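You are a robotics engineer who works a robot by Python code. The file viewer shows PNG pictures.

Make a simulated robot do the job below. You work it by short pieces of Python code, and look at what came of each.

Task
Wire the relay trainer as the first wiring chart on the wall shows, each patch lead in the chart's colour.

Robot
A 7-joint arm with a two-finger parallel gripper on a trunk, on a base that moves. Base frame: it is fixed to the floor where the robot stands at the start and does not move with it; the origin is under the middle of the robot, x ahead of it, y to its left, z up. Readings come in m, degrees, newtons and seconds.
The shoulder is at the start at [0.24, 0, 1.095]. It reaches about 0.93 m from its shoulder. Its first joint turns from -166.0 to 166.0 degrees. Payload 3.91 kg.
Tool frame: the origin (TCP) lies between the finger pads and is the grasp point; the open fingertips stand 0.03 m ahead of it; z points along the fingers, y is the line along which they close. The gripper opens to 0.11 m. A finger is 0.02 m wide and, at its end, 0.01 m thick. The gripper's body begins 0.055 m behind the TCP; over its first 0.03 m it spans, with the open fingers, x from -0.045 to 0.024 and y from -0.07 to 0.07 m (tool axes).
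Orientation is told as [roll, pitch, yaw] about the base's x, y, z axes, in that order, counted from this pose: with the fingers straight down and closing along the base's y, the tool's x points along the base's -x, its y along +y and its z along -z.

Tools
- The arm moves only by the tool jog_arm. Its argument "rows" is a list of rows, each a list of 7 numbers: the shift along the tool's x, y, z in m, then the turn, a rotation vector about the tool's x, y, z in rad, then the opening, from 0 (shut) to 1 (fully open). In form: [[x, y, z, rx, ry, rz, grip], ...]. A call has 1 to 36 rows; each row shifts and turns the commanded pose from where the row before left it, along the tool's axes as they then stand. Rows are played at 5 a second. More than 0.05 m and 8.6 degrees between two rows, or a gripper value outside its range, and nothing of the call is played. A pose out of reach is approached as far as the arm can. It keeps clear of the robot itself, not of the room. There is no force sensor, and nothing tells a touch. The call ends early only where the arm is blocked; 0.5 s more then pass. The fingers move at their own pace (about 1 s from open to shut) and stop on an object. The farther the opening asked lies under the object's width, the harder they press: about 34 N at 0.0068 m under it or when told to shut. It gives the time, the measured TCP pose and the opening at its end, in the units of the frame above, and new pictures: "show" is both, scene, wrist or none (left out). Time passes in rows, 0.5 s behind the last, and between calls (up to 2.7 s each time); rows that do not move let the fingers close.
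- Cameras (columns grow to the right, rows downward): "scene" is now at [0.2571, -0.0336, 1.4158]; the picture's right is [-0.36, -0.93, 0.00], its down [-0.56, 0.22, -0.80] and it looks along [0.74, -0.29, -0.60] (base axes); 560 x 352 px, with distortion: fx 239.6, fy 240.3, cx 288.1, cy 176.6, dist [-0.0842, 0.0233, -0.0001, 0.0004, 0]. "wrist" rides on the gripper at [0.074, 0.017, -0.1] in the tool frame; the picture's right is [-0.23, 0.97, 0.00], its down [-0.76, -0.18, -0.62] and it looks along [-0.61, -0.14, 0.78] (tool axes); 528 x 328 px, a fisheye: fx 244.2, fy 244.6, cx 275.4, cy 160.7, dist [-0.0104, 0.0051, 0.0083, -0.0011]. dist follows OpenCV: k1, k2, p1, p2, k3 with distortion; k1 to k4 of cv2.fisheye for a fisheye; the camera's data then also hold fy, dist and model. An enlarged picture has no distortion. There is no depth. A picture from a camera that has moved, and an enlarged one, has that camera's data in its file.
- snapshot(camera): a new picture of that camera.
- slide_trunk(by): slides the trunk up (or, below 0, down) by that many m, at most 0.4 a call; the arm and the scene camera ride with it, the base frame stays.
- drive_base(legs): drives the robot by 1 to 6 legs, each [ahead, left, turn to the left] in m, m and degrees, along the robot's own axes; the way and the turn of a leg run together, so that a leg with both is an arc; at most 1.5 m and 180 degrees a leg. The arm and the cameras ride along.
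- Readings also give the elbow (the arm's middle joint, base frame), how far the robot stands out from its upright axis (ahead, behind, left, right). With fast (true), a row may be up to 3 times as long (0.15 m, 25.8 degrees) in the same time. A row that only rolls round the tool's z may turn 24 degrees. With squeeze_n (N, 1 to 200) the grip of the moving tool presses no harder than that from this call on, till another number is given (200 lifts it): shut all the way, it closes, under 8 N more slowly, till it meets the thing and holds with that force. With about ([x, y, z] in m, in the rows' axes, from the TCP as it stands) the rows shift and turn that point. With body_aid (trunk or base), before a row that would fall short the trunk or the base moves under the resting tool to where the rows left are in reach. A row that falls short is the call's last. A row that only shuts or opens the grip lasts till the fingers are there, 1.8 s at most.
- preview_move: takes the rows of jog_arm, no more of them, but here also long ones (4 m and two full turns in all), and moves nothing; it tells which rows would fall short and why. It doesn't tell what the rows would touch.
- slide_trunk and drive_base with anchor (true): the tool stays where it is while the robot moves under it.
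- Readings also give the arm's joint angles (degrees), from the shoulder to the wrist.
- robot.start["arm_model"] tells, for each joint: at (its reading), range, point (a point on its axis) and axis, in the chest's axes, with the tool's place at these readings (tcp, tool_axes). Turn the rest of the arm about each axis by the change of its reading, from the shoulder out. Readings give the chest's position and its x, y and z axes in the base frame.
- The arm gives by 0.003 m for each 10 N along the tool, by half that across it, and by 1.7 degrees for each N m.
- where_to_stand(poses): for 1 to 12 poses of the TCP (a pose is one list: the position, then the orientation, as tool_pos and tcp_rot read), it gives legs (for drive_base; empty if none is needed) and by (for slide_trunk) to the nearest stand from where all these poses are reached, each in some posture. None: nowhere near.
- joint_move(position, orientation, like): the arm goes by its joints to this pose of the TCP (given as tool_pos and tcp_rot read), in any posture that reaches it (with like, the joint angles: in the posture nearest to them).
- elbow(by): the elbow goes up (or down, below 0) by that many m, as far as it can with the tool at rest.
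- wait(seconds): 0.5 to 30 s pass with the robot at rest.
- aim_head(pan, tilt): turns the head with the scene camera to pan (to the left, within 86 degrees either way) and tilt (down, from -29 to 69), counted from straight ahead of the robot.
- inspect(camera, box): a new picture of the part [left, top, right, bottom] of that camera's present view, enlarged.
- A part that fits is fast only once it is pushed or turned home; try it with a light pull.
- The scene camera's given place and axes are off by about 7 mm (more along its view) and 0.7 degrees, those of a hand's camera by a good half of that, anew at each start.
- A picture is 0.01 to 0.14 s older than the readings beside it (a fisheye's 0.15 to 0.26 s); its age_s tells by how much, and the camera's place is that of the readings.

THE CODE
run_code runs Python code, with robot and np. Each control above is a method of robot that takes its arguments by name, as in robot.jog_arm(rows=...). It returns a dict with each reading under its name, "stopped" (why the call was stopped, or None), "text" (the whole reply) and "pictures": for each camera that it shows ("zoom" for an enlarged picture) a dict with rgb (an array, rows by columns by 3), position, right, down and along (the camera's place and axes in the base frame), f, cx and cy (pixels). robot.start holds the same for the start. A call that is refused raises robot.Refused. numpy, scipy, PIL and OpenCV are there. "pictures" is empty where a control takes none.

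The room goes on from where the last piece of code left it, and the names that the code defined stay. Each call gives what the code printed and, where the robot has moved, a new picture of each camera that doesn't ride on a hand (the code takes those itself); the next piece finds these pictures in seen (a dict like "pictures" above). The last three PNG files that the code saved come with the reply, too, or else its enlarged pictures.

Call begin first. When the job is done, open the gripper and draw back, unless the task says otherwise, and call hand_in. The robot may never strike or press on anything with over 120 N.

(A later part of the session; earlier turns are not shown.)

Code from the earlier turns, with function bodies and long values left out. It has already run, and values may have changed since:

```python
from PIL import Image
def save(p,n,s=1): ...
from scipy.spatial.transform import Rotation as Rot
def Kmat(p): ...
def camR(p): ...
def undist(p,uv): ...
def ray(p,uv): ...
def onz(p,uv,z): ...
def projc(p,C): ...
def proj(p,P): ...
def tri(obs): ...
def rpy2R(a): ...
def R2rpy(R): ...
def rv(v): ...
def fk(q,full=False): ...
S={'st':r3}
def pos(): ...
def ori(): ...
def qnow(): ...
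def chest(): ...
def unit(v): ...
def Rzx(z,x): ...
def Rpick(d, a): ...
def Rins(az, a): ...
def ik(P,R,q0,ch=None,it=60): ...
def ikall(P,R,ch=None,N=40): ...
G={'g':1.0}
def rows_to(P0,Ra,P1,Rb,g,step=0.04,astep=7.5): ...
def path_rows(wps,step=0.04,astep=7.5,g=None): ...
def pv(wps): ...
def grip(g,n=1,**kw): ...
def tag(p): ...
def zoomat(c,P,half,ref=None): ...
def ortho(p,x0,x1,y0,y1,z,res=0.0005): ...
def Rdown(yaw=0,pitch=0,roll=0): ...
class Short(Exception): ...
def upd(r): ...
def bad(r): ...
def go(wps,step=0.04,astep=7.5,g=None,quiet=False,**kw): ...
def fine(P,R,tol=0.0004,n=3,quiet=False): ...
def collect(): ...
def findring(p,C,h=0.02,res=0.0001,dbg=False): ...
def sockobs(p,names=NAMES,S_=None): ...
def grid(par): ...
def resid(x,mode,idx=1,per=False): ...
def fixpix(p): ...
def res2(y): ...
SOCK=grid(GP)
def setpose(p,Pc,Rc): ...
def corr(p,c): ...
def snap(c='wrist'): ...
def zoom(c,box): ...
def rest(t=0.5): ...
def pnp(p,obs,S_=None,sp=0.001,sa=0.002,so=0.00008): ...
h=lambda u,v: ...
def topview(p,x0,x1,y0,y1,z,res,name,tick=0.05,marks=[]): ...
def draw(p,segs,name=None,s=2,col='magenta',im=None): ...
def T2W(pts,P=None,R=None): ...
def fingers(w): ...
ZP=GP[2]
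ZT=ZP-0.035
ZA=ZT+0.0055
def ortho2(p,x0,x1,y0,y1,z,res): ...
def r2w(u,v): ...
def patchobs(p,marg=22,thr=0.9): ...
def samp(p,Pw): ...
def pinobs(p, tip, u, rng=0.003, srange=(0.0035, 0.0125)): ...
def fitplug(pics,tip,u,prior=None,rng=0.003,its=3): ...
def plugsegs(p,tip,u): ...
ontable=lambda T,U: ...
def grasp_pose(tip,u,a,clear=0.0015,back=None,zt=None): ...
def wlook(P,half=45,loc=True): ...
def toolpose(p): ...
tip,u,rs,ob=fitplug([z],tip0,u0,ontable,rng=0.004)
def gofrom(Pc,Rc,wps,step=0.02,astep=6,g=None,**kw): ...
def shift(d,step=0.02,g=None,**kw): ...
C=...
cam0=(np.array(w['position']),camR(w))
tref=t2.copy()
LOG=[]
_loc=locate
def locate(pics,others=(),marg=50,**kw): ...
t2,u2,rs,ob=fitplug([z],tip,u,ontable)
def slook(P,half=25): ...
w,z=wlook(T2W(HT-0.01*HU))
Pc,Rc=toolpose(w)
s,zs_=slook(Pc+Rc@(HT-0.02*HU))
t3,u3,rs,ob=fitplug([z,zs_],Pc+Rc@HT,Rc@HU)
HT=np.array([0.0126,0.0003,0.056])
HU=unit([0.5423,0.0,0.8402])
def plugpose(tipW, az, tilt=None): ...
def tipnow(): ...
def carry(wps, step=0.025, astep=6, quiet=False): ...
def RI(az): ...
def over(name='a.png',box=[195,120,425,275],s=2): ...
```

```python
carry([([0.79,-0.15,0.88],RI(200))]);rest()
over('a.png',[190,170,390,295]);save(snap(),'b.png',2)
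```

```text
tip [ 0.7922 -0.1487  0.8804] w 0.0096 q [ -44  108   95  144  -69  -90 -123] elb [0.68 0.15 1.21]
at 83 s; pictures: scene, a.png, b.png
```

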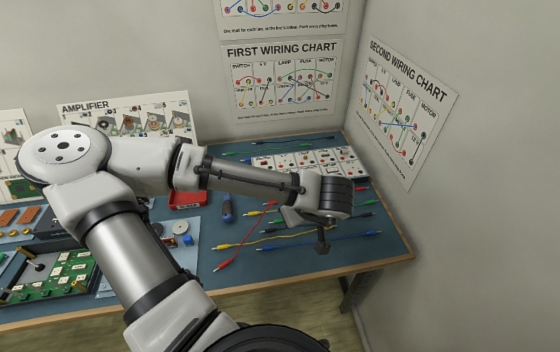

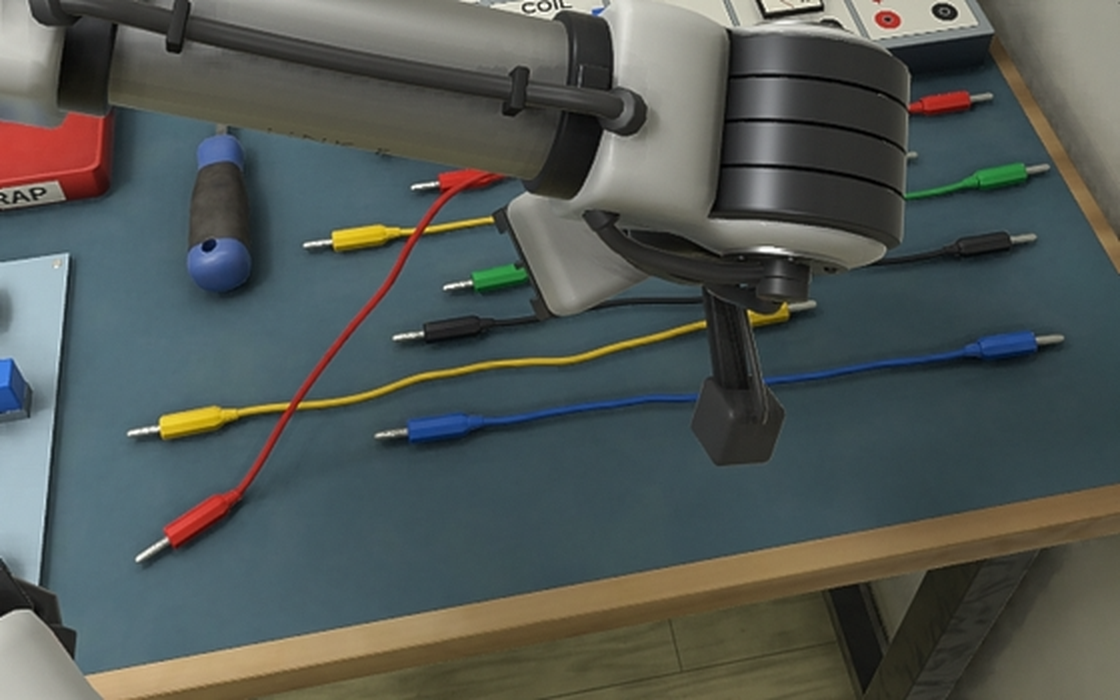

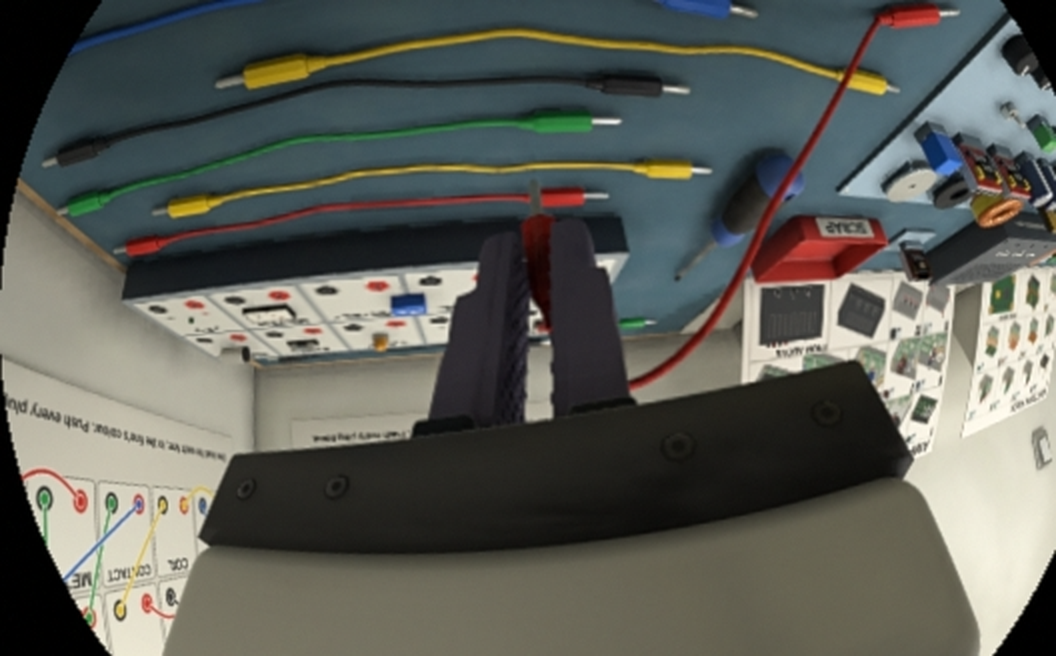

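```python
T=SOCK['T0']
carry([([0.90,-0.09,0.92],None),(T+[0,0,0.07],None),(T+[0,0,0.03],None)],step=0.015);rest()
over('a.png',[190,130,390,295])
w,z=wlook(T+[0,0,0.015]);Pc,Rc=toolpose(w);print('tip',Pc+Rc@HT-T,'u',Rc@HU)
im=draw(z,plugsegs(z,Pc+Rc@HT,Rc@HU));draw(z,[[T]],'b.png',im=im);save(w,'c.png',2)
```

```text
tip [ 1.0435 -0.0803  0.8661] w 0.0096 q [-42  99  99 101 -64 -75 -85] elb [0.7  0.16 1.15]
locate wrist 21 patches; shift mm [ 0.8 -0.   0.3] deg [ 0.02  0.09 -0.13] rms 0.019
tip [-0.0002 -0.0002  0.0288] u [ 0.0004  0.0012 -1.    ]
at 89 s; pictures: scene, a.png, b.png, c.png
```

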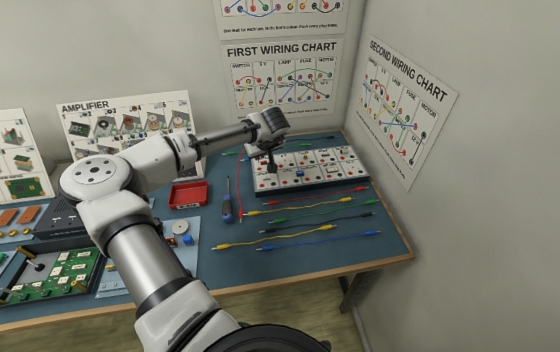

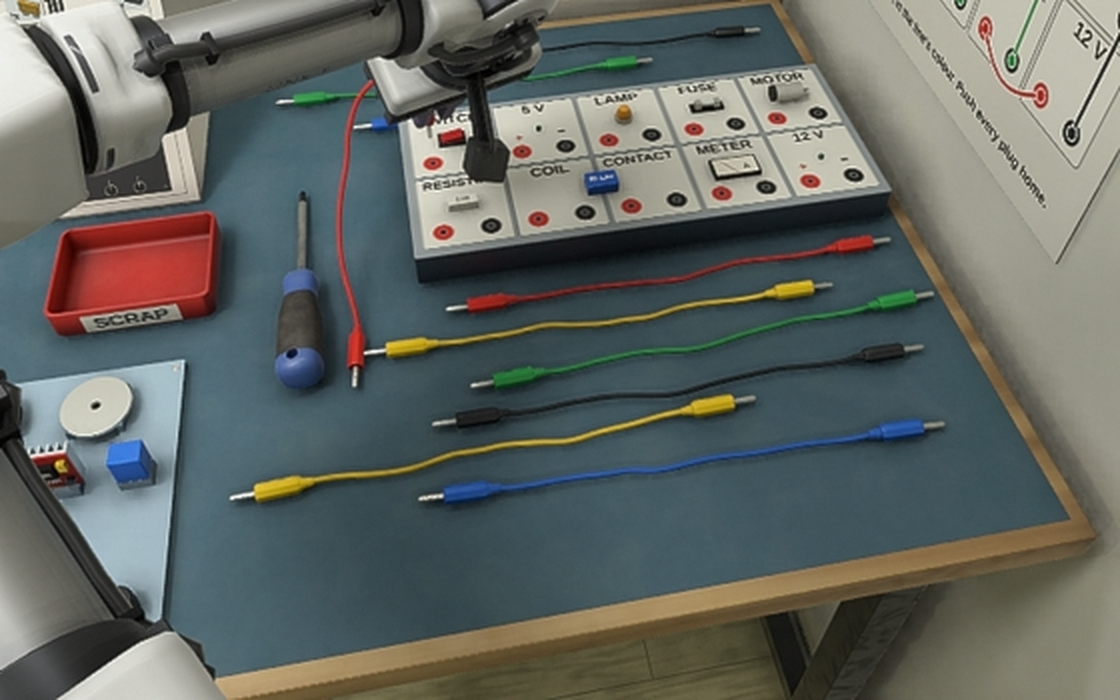

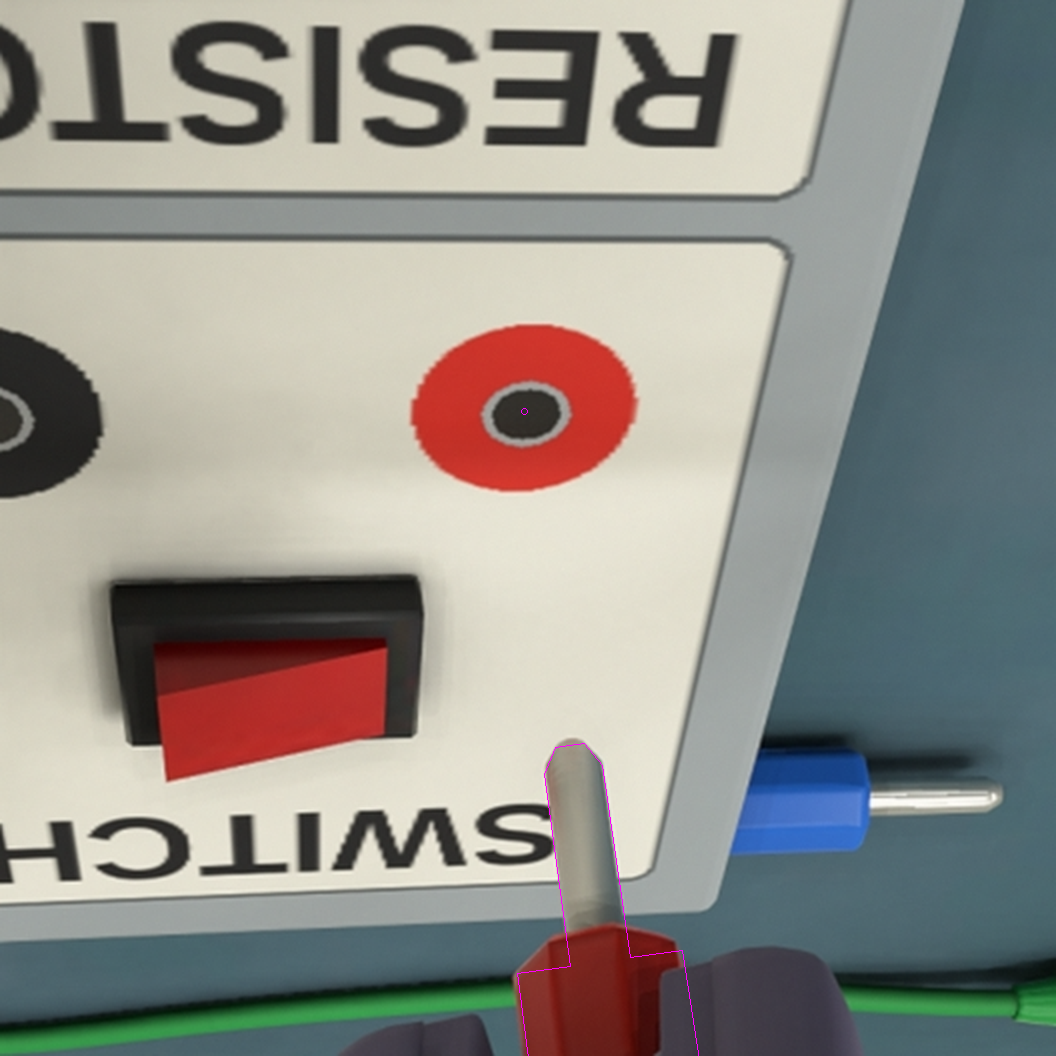

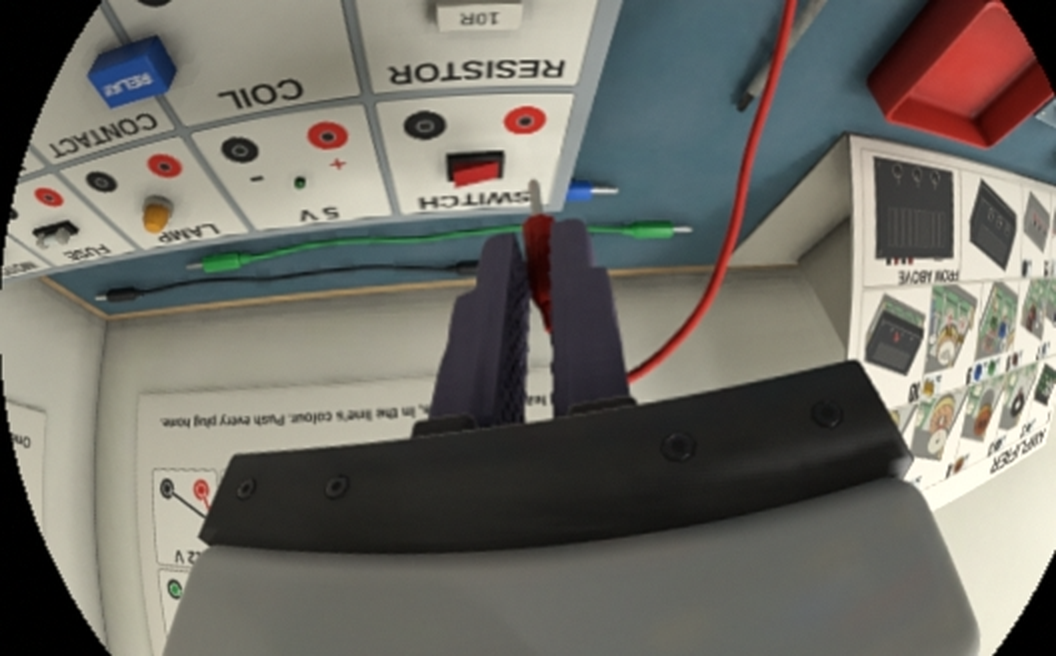

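```python
def align(T,hgt,az=None,stereo=False,tol=0.00025,n=3,show=True):
    global HT
    for i in range(n+1):
        w,z=wlook(T+[0,0,0.008],half=42);Pc,Rc=toolpose(w)
        tp=Pc+Rc@HT;e=tp-T-[0,0,hgt];uu=Rc@HU
        print('  tip err mm',(e*1000).round(2),'tilt deg',np.degrees(uu[:2]).round(1))
        if (np.linalg.norm(e[:2])<tol and abs(e[2])<0.001 and np.linalg.norm(uu[:2])<0.012) or i==n: break
        R1=rv(np.cross(uu,[0,0,-1.]))@Rc if np.linalg.norm(uu[:2])>0.005 else Rc
        gofrom(Pc,Rc,[(T+[0,0,hgt]-R1@HT,R1)],step=0.008)
    if show:
        im=draw(z,plugsegs(z,tp,uu));draw(z,[[T]],'b.png',im=im)
    return w,z,Pc,Rc
w,z,Pc,Rc=align(T,0.003)
s,zs_=slook(T+[0,0,0.01],18)
t3,u3,rs,ob=fitplug([z,zs_],Pc+Rc@HT,Rc@HU,rng=0.002);print('stereo',(t3-T)*1000,u3,'in tool',Rc.T@(t3-Pc),Rc.T@u3,rs.round(1))
draw(zs_,plugsegs(zs_,Pc+Rc@HT,Rc@HU)+[[T]],'c.png')
```

```text
locate wrist 21 patches; shift mm [ 0.8 -0.   0.3] deg [ 0.02  0.1  -0.13] rms 0.017
  tip err mm [-0.17 -0.22 25.8 ] tilt deg [0.  0.1]
locate wrist 17 patches; shift mm [ 1.2 -0.   0.1] deg [-0.02  0.05  0.08] rms 0.026
  tip err mm [-0.16  0.69  2.01] tilt deg [0.  0.1]
locate wrist 17 patches; shift mm [ 0.8  0.2 -0.3] deg [0.02 0.02 0.05] rms 0.024
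  tip err mm [-0.11  0.71  0.74] tilt deg [-0.   0.1]
locate wrist 17 patches; shift mm [ 2.1  0.2 -0.3] deg [0.13 0.11 0.  ] rms 0.025
  tip err mm [-0.1   0.74 -0.38] tilt deg [0.  0.1]
locate scene 76 patches; shift mm [ 0.  -0.2  0.6] deg [0.   0.03 0.02] rms 0.035
stereo [0.7846 0.8619 1.6609] [ 0.0455  0.01   -0.9989] in tool [0.0124 0.0001 0.0573] [ 0.5032 -0.0069  0.8642] [-0. -0.  0. -0.  0. -0.  0. -0.  0. -0.  0.]
at 93 s; pictures: scene, b.png, c.png
```

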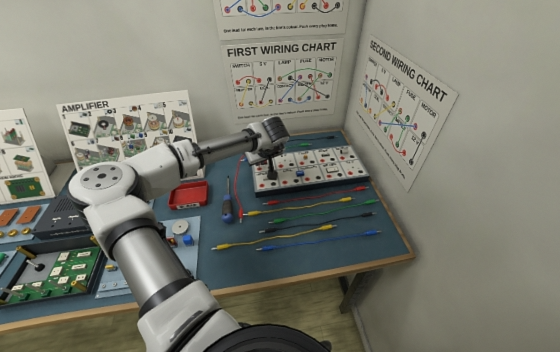

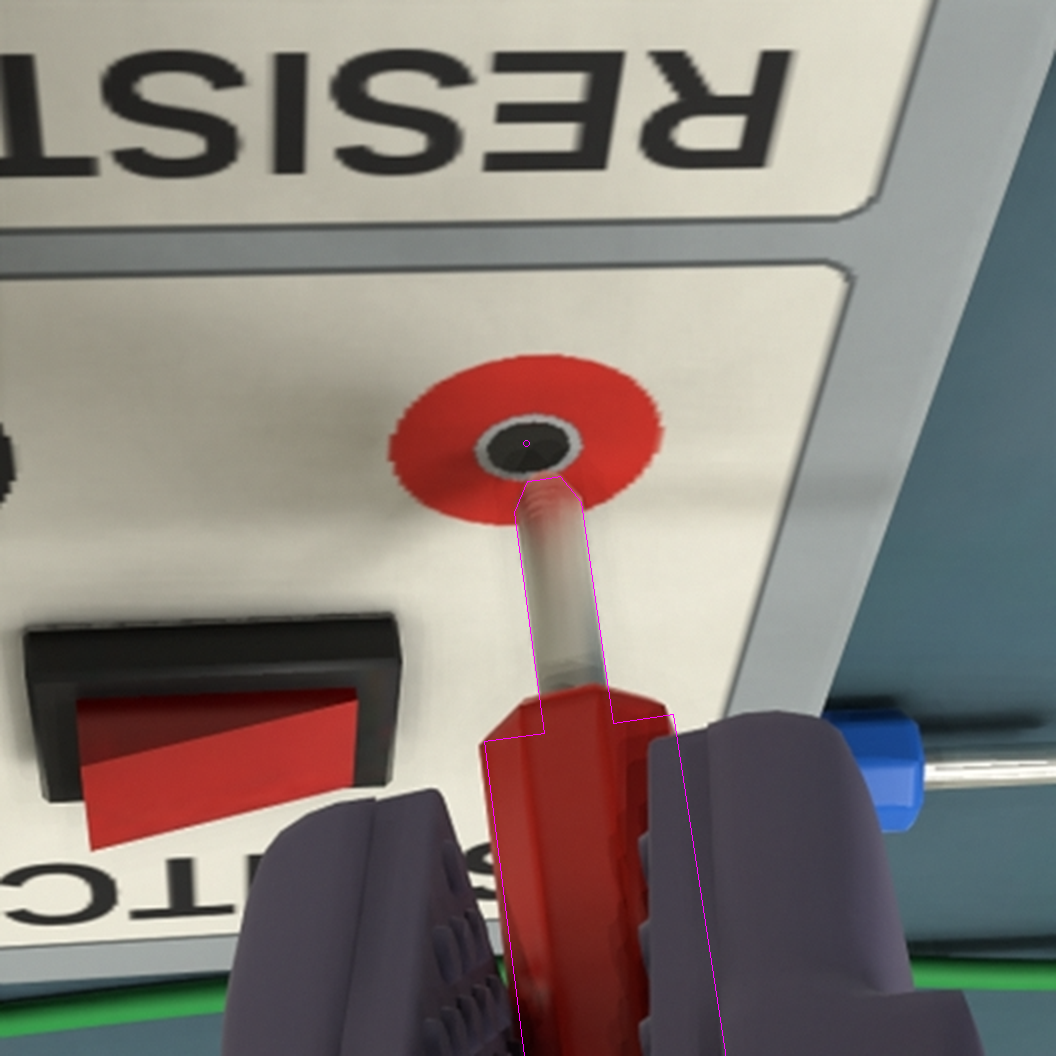

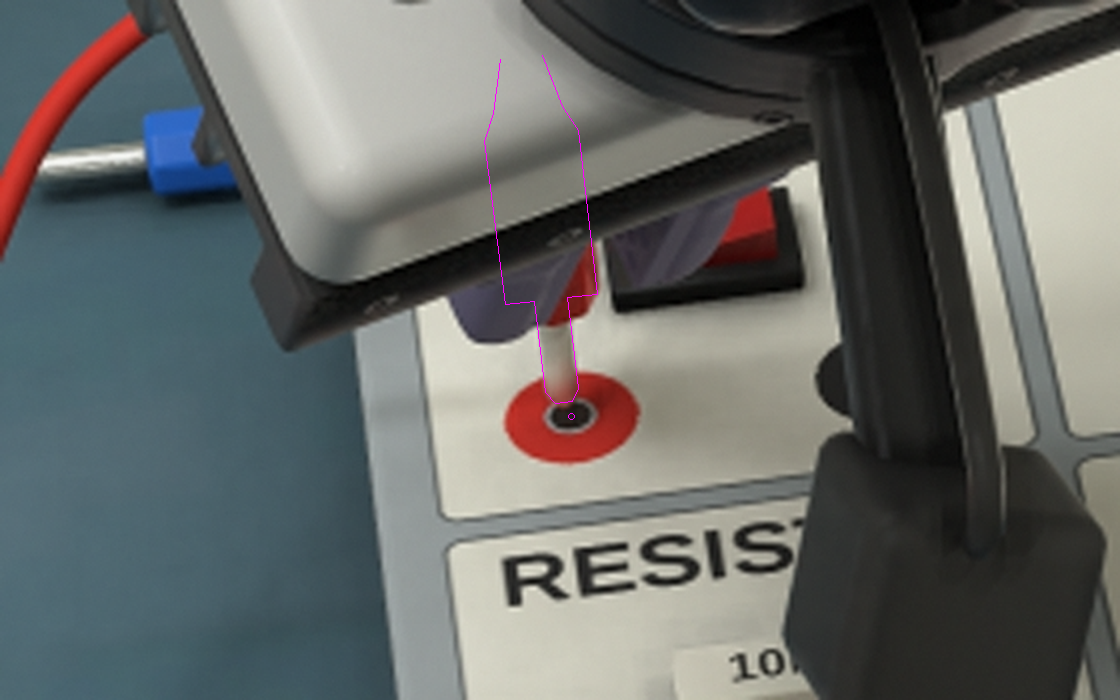

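```python
w,z,Pc,Rc=align(T,0.003,n=4)
```

```text
locate wrist 17 patches; shift mm [ 2.1  0.2 -0.3] deg [0.13 0.12 0.  ] rms 0.025
  tip err mm [-0.1   0.73 -0.32] tilt deg [0.  0.1]
locate wrist 17 patches; shift mm [1.6 0.  0.8] deg [0.05 0.06 0.02] rms 0.028
  tip err mm [ 0.68 -0.41 -0.33] tilt deg [0.  0.1]
locate wrist 17 patches; shift mm [ 0.6 -0.5  0.2] deg [ 0.01  0.1  -0.  ] rms 0.022
  tip err mm [-0.25 -0.17 -0.46] tilt deg [0.  0.1]
locate wrist 17 patches; shift mm [ 0.8 -0.7 -0.7] deg [-0.02 -0.01 -0.04] rms 0.023
  tip err mm [-0.27 -0.17  0.55] tilt deg [-0.   0.1]
locate wrist 17 patches; shift mm [ 0.8 -0.7 -0.6] deg [-0.02 -0.01 -0.03] rms 0.023
  tip err mm [-0.27 -0.19  0.5 ] tilt deg [-0.   0.1]
at 97 s; pictures: scene, b.png
```

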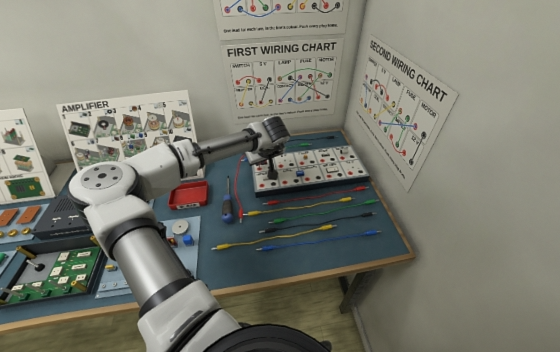

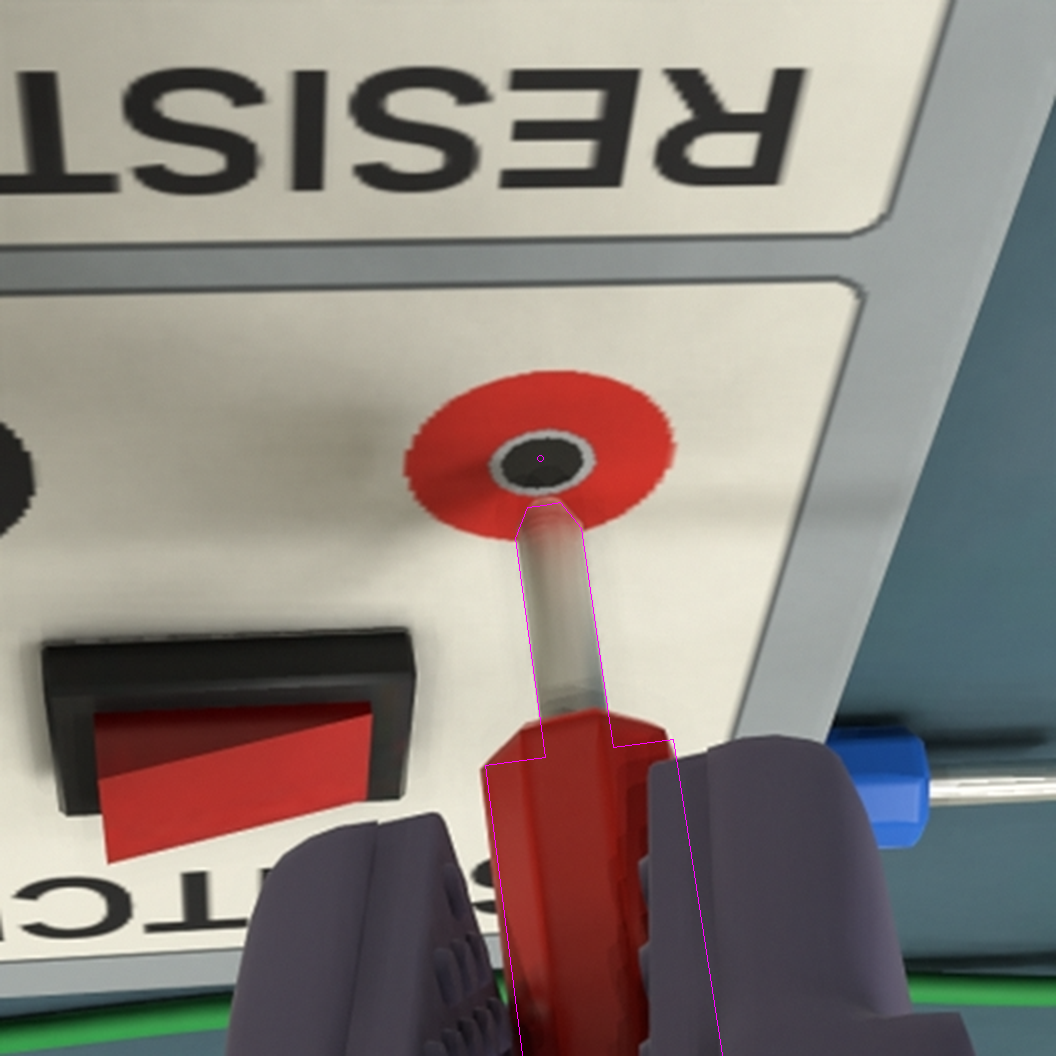

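```python
def sheet(ims,name,cols=3,size=352):
    ims=[np.array(Image.fromarray(np.array(i)).resize((size,size*np.array(i).shape[0]//np.array(i).shape[1]),Image.LANCZOS)) for i in ims]
    H=max(i.shape[0] for i in ims);ims=[np.pad(i,((0,H-i.shape[0]),(0,0),(0,0))) for i in ims]
    while len(ims)%cols: ims.append(ims[0]*0)
    Image.fromarray(np.vstack([np.hstack(ims[i:i+cols]) for i in range(0,len(ims),cols)])).save(name)
ims=[];cz=0.0035
for dz in (0.003,0.003,0.003):
    shift([0,0,-dz],0.002);cz-=dz
    w,z=wlook(T+[0,0,0.008],half=42);Pc,Rc=toolpose(w);tp=Pc+Rc@HT
    print('cmd',round(cz*1000,1),'tip mm',((tp-T)*1000).round(2),'tilt',np.degrees((Rc@HU)[:2]).round(1))
    ims.append(draw(z,plugsegs(z,tp,Rc@HU)))
sheet(ims,'a.png',3,500)
```

```text
locate wrist 17 patches; shift mm [0.9 0.5 0.5] deg [ 0.05  0.03 -0.  ] rms 0.028
cmd 0.5 tip mm [ 0.72 -0.34  0.26] tilt [0.  0.1]
locate wrist 17 patches; shift mm [ 0.4  0.1 -0.2] deg [ 0.01  0.07 -0.  ] rms 0.026
cmd -2.5 tip mm [-0.08 -0.16 -2.  ] tilt [0.  0.1]
locate wrist 17 patches; shift mm [ 0.3 -0.   0.7] deg [ 0.08  0.07 -0.05] rms 0.034
cmd -5.5 tip mm [-0.05 -0.05 -4.69] tilt [0.2 0.3]
at 100 s; pictures: scene, a.png
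```

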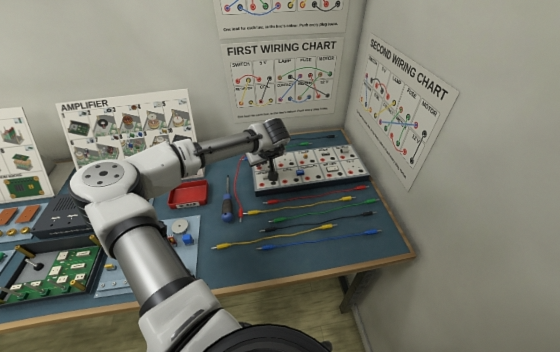

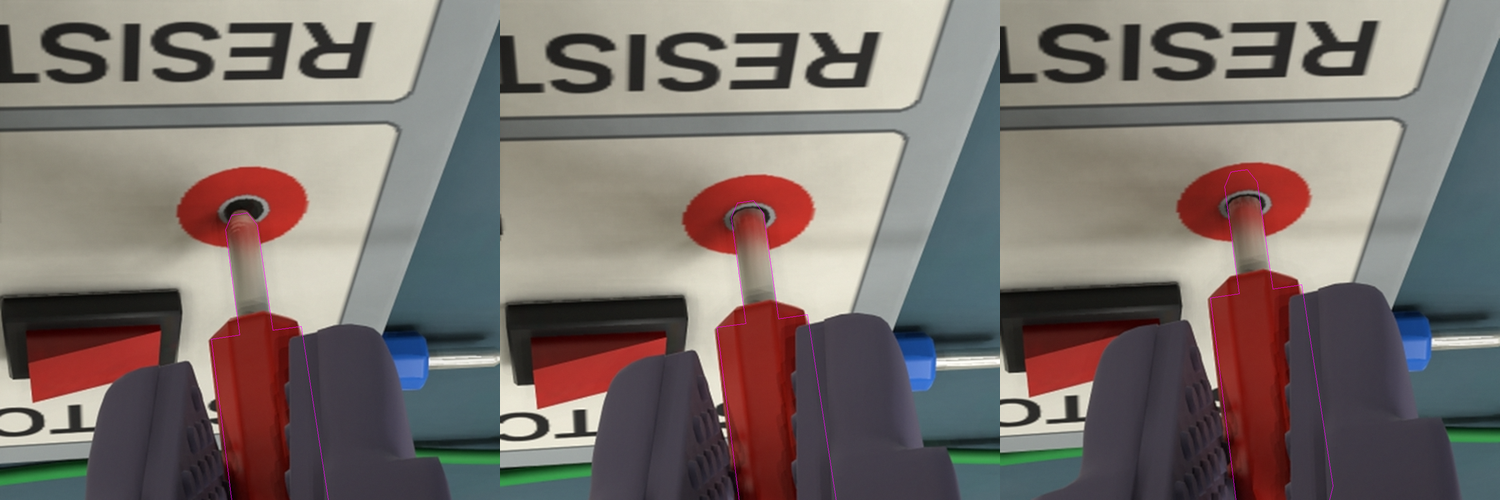

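```python
ims=[]
for dz in (0.004,0.004,0.003,0.002,0.002,0.002):
    shift([0,0,-dz],0.002);cz-=dz
    w,z=wlook(T+[0,0,0.008],half=42);Pc,Rc=toolpose(w);tp=Pc+Rc@HT
    print('cmd',round(cz*1000,1),'tip mm',((tp-T)*1000).round(2),'tilt',np.degrees((Rc@HU)[:2]).round(1))
    ims.append(draw(z,plugsegs(z,tp,Rc@HU)))
sheet(ims,'a.png',3,500)
```

```text
locate wrist 16 patches; shift mm [ 0.9 -1.1  0.4] deg [-0.01  0.02 -0.01] rms 0.021
cmd -9.5 tip mm [ 0.06 -0.04 -8.53] tilt [0.2 0.3]
locate wrist 14 patches; shift mm [ 2.  -0.1  0.1] deg [0.02 0.15 0.02] rms 0.02
cmd -13.5 tip mm [ -0.01  -0.03 -11.14] tilt [0.6 0.2]
locate wrist 14 patches; shift mm [0.7 0.5 0.6] deg [ 0.03  0.08 -0.03] rms 0.021
cmd -16.5 tip mm [ -0.05  -0.03 -11.82] tilt [0.8 0.2]
locate wrist 14 patches; shift mm [ 1.  -0.2  2.5] deg [ 0.02  0.02 -0.04] rms 0.022
cmd -18.5 tip mm [  0.03  -0.03 -12.82] tilt [0.7 0.3]
locate wrist 12 patches; shift mm [ 0.5 -0.1  0.4] deg [ 0.02  0.03 -0.04] rms 0.018
cmd -20.5 tip mm [ -0.05   0.01 -15.56] tilt [0.8 0.3]
locate wrist 12 patches; shift mm [ 1.  -0.1 -0.4] deg [ 0.04  0.13 -0.04] rms 0.019
cmd -22.5 tip mm [ -0.06   0.03 -17.15] tilt [0.6 0.3]
at 107 s; pictures: scene, a.png
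```

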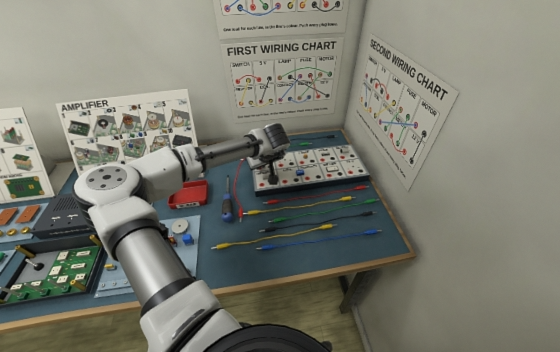

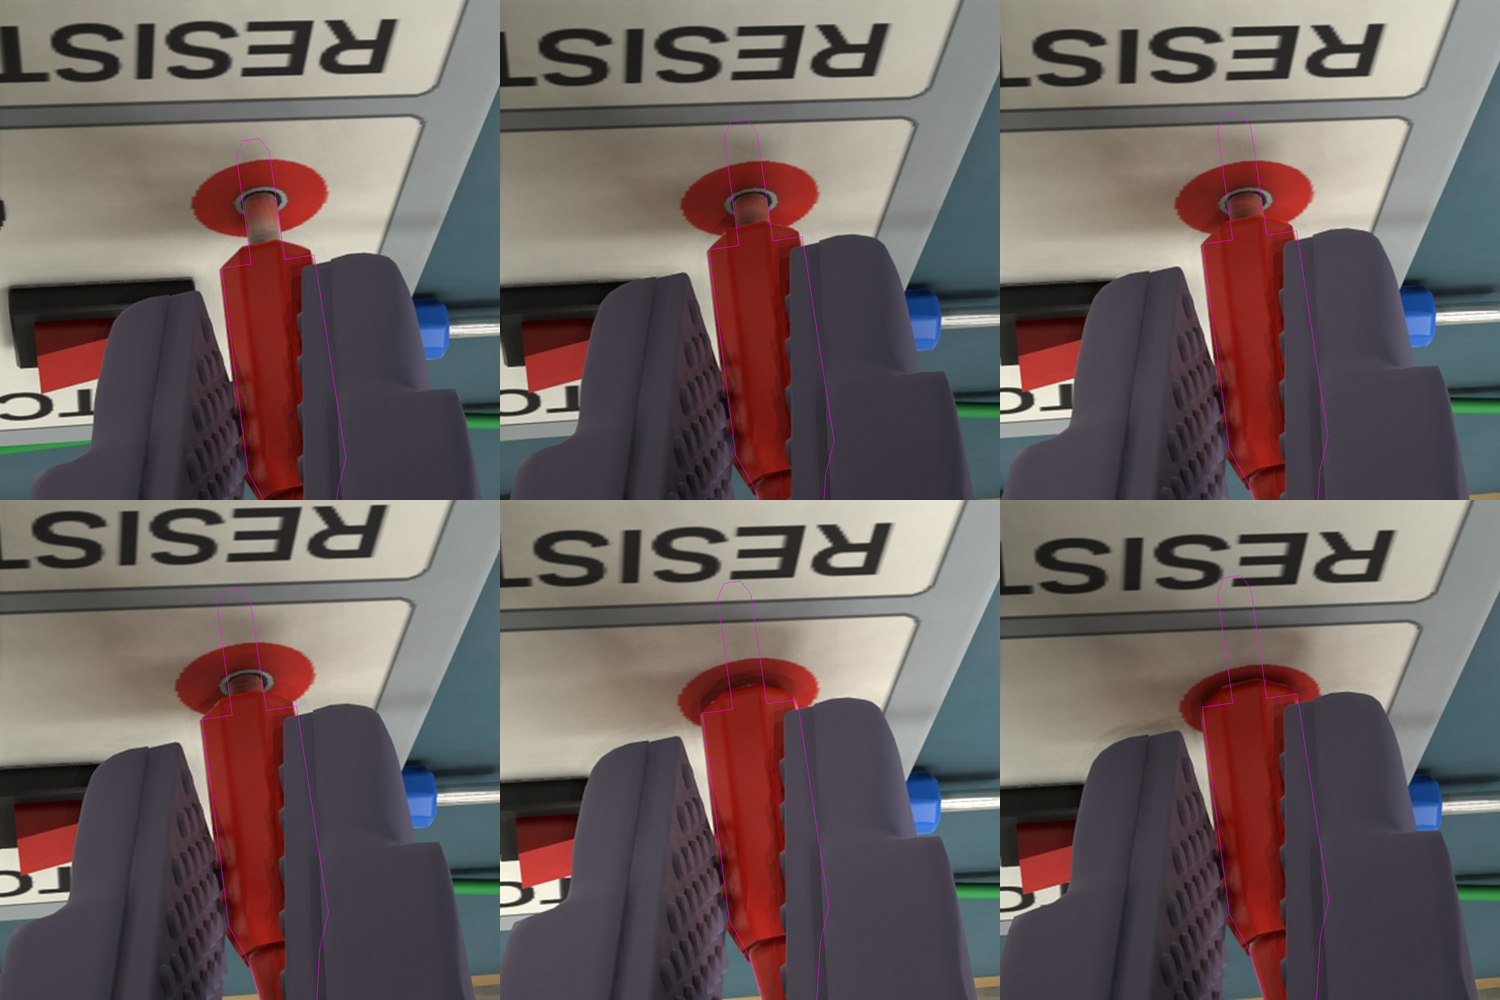

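```python
ims=[]
for dz in (0.0015,0.0015):
    shift([0,0,-dz],0.002);cz-=dz
    w,z=wlook(T+[0,0,0.008],half=30);Pc,Rc=toolpose(w);tp=Pc+Rc@HT
    print('cmd',round(cz*1000,1),'tip mm',((tp-T)*1000).round(2),'tilt',np.degrees((Rc@HU)[:2]).round(1))
    ims.append(draw(z,plugsegs(z,tp,Rc@HU)))
sheet(ims,'a.png',2,700)
```

```text
locate wrist 8 patches; shift mm [ 1.  -0.4 -1.2] deg [0.1  0.13 0.04] rms 0.019
cmd -24.0 tip mm [ -0.12   0.04 -17.15] tilt [0.9 0.4]
locate wrist 8 patches; shift mm [ 1.  -0.4 -1.2] deg [0.1  0.13 0.03] rms 0.019
cmd -25.5 tip mm [ -0.13   0.04 -17.15] tilt [0.8 0.4]
at 109 s; pictures: scene, a.png
```

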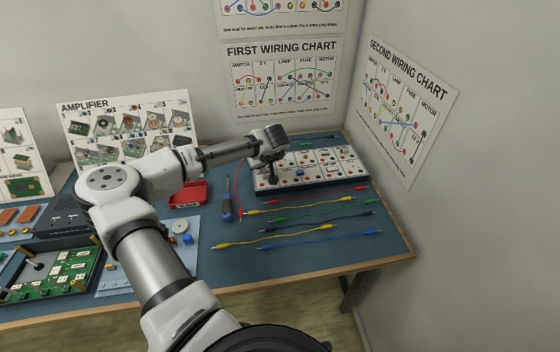

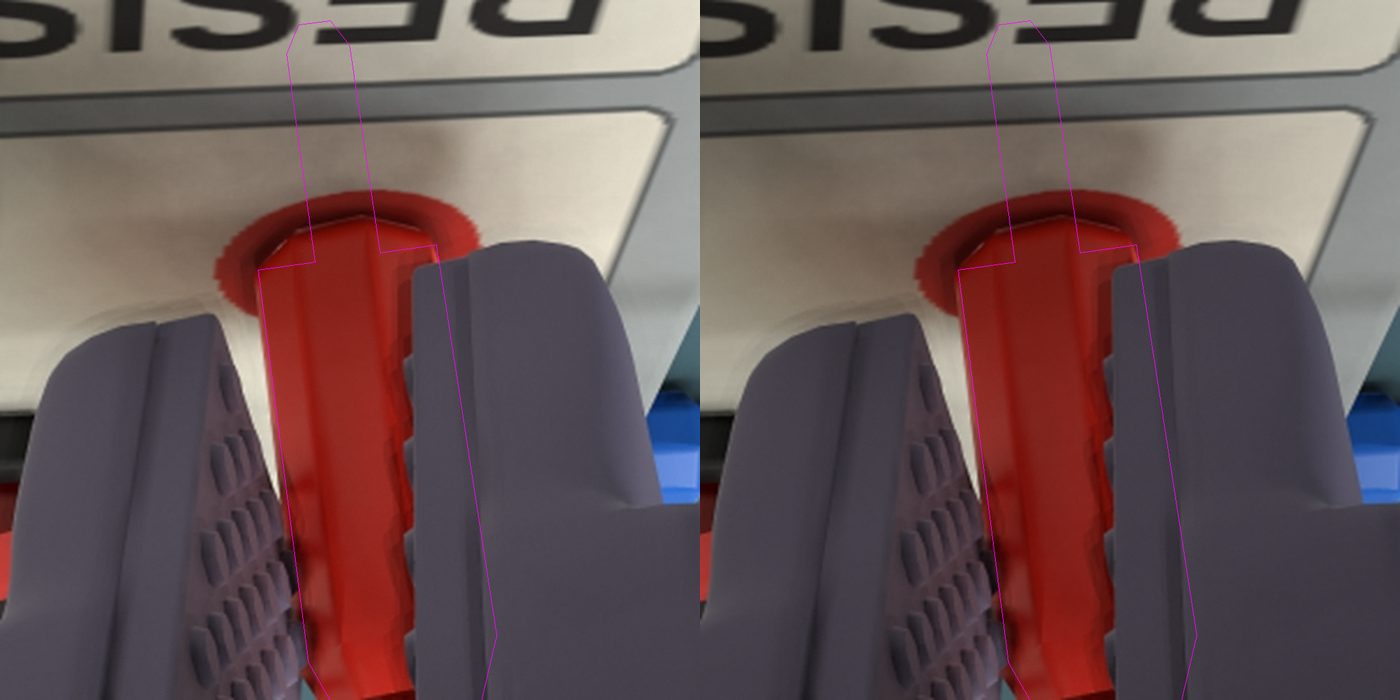

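```python
shift([0,0,0.0078],0.004)
grip(0.18,2)
shift(-ori()[:,2]*0.05,0.01)
w,z=wlook(T+[0,0,0.02],half=60);save(z,'b.png',2)
shift([-0.03,0,0.06],0.015)
go([([0.95,-0.22,1.03],Rins(180,20))]);rest()
ov=over('a.png',[190,130,390,295])
topview(ov,0.7,1.1,-0.3,0.15,ZA,0.0005,'c.png')
```

```text
grip 0.02
locate wrist 22 patches; shift mm [0.7 1.2 0.5] deg [-0.08  0.02  0.01] rms 0.021
at [ 0.9473 -0.2212  1.0284] err mm [-2.7 -1.2 -1.6] deg [ 0.1  0.3 -0.3] w 0.02 q [-34 106  84 102 -88 -85 -70] elb [0.72 0.1  1.2 ]
at 116 s; pictures: scene, b.png, a.png, c.png
```

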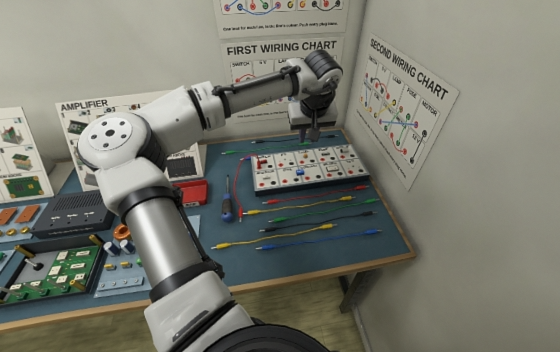

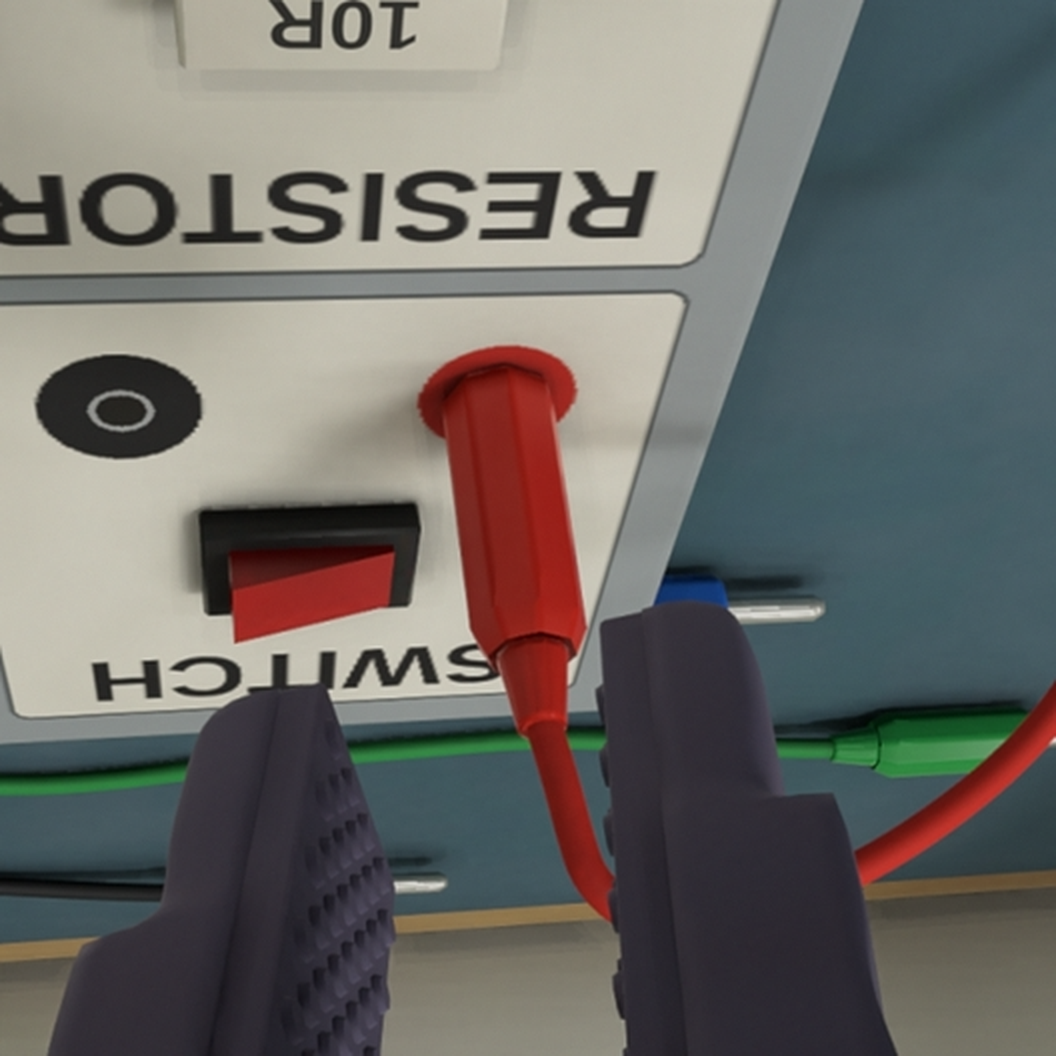

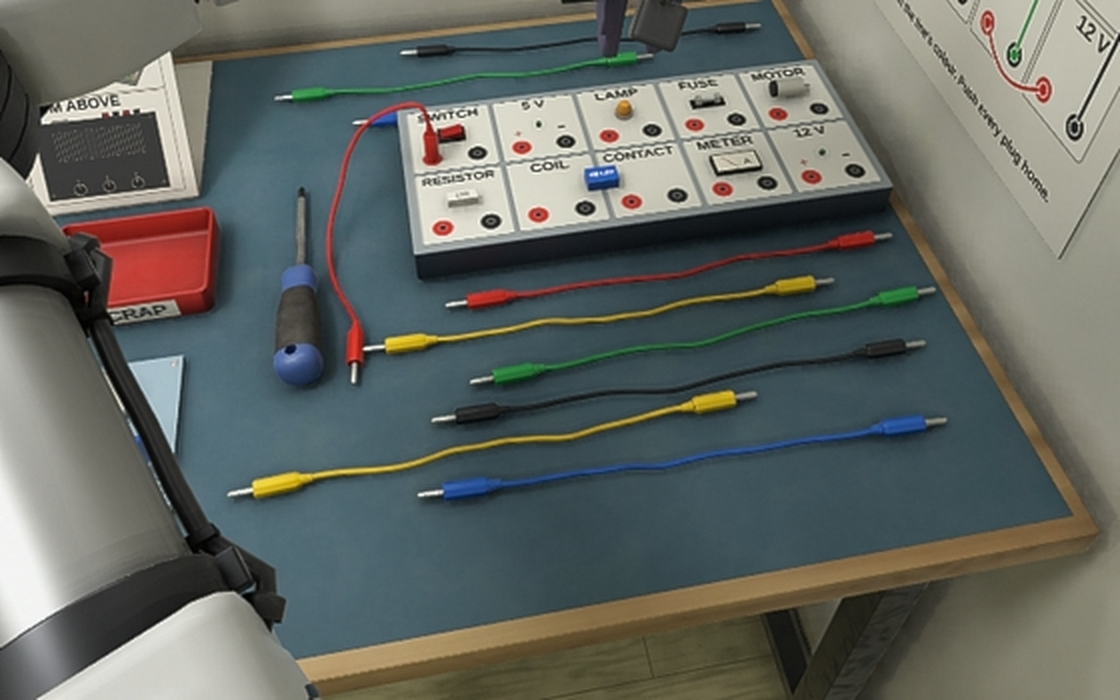

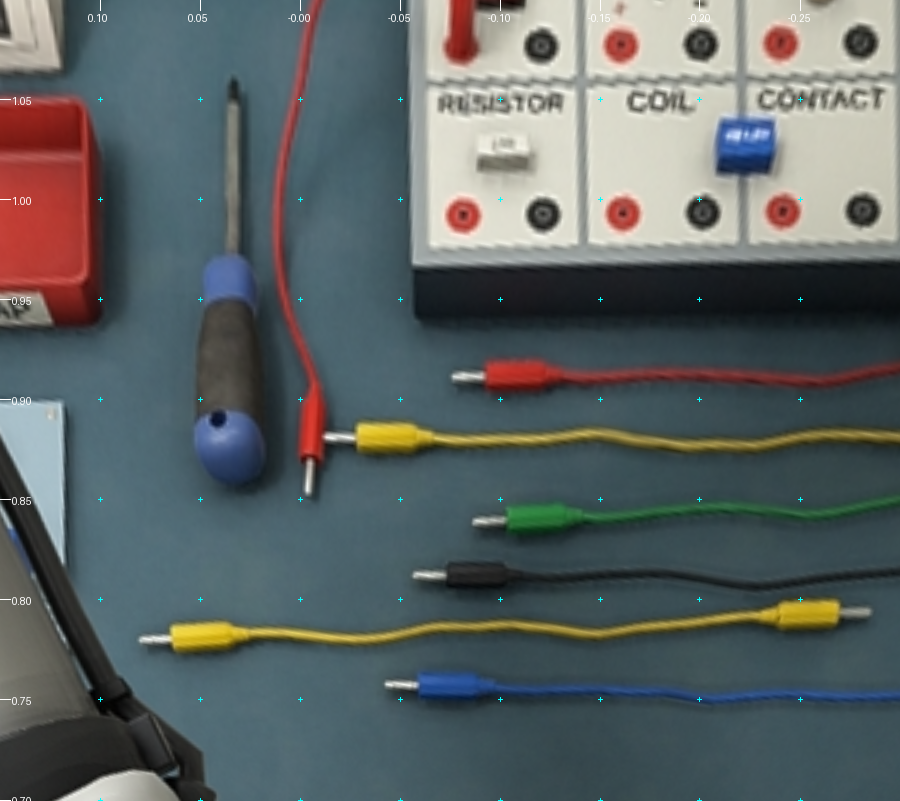

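```python
def dvec(az): return np.array([np.cos(np.radians(az)),np.sin(np.radians(az)),0])
def pvs(wps):
    P,R=pos(),ori();rows=[]
    for wp in wps:
        P1=np.array(wp[0],float);R1=wp[1] if wp[1] is not None else R
        rows+=rows_to(P,R,P1,R1,G['g'],0.08,15);P,R=P1,R1
    t=robot.preview_move(rows=rows)['text'];return 'ok' if t.startswith('every') else t[:150]
for y in (-0.005,-0.2,-0.38):
  for az in (135,180,225):
    for a in (40,50):
        Pg,Rg=grasp_pose(np.array([0.85,y,ZA]),dvec(az),a)
        print(y,az,a,pvs([(Pg+[0,0,0.08],Rg),(Pg,Rg)]))
```

```text
-0.005 135 40 ok
-0.005 135 50 ok
-0.005 180 40 ok
-0.005 180 50 ok
-0.005 225 40 ok
-0.005 225 50 ok
-0.2 135 40 ok
-0.2 135 50 ok
-0.2 180 40 ok
-0.2 180 50 ok
-0.2 225 40 ok
-0.2 225 50 ok
-0.38 135 40 would fall short: row 6, 7 (row 6: joint 3, 6 at its end (1 is at the shoulder); short by 0.038 m and 13.0 degrees; no clear posture reaches the last 
-0.38 135 50 would fall short: row 5, 6 (row 5: joint 3, 6 at its end (1 is at the shoulder); short by 0.006 m and 2.0 degrees; no clear posture reaches the last p
-0.38 180 40 would fall short: row 5, 6 (row 5: joint 6 at its end (1 is at the shoulder); short by 0.008 m and 3.0 degrees; no clear posture reaches the last pose
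-0.38 180 50 ok
-0.38 225 40 ok
-0.38 225 50 ok
at 116 s; pictures: scene
```

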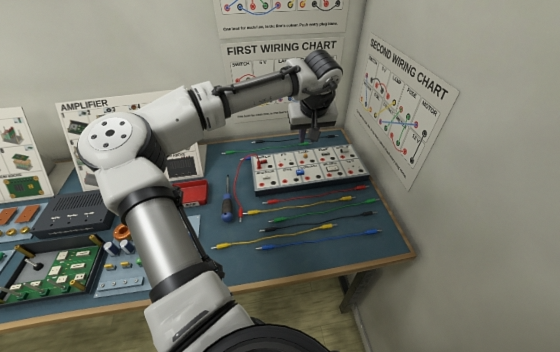

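```python
def Rtop(az): return Rins(az,0)   # camera toward az
go([([0.86,-0.02,0.98],Rtop(180)),([0.858,-0.005,0.875],None,0.02)],g=0.16)
tip0=np.array([0.852,-0.004,ZA]);u0=dvec(178)
w,z=wlook(tip0-u0*0.02,60)
tip,u,rs,ob=fitplug([z],tip0,u0,ontable,rng=0.004);print(tip,u,ob[0]['sc'])
draw(z,plugsegs(z,tip,u),'a.png');save(w,'b.png',2)
```

```text
at [ 0.8604 -0.0061  0.8771] err mm [ 2.4 -1.1  2.1] deg [0.1 0.1 0.1] w 0.0178 q [-64  92  94 114 -91 -86 -51] elb [0.61 0.25 1.11]
[ 0.853  -0.0044  0.8081] [-0.9972  0.0749  0.    ] 5.9584293
at 119 s; pictures: scene, a.png, b.png
```

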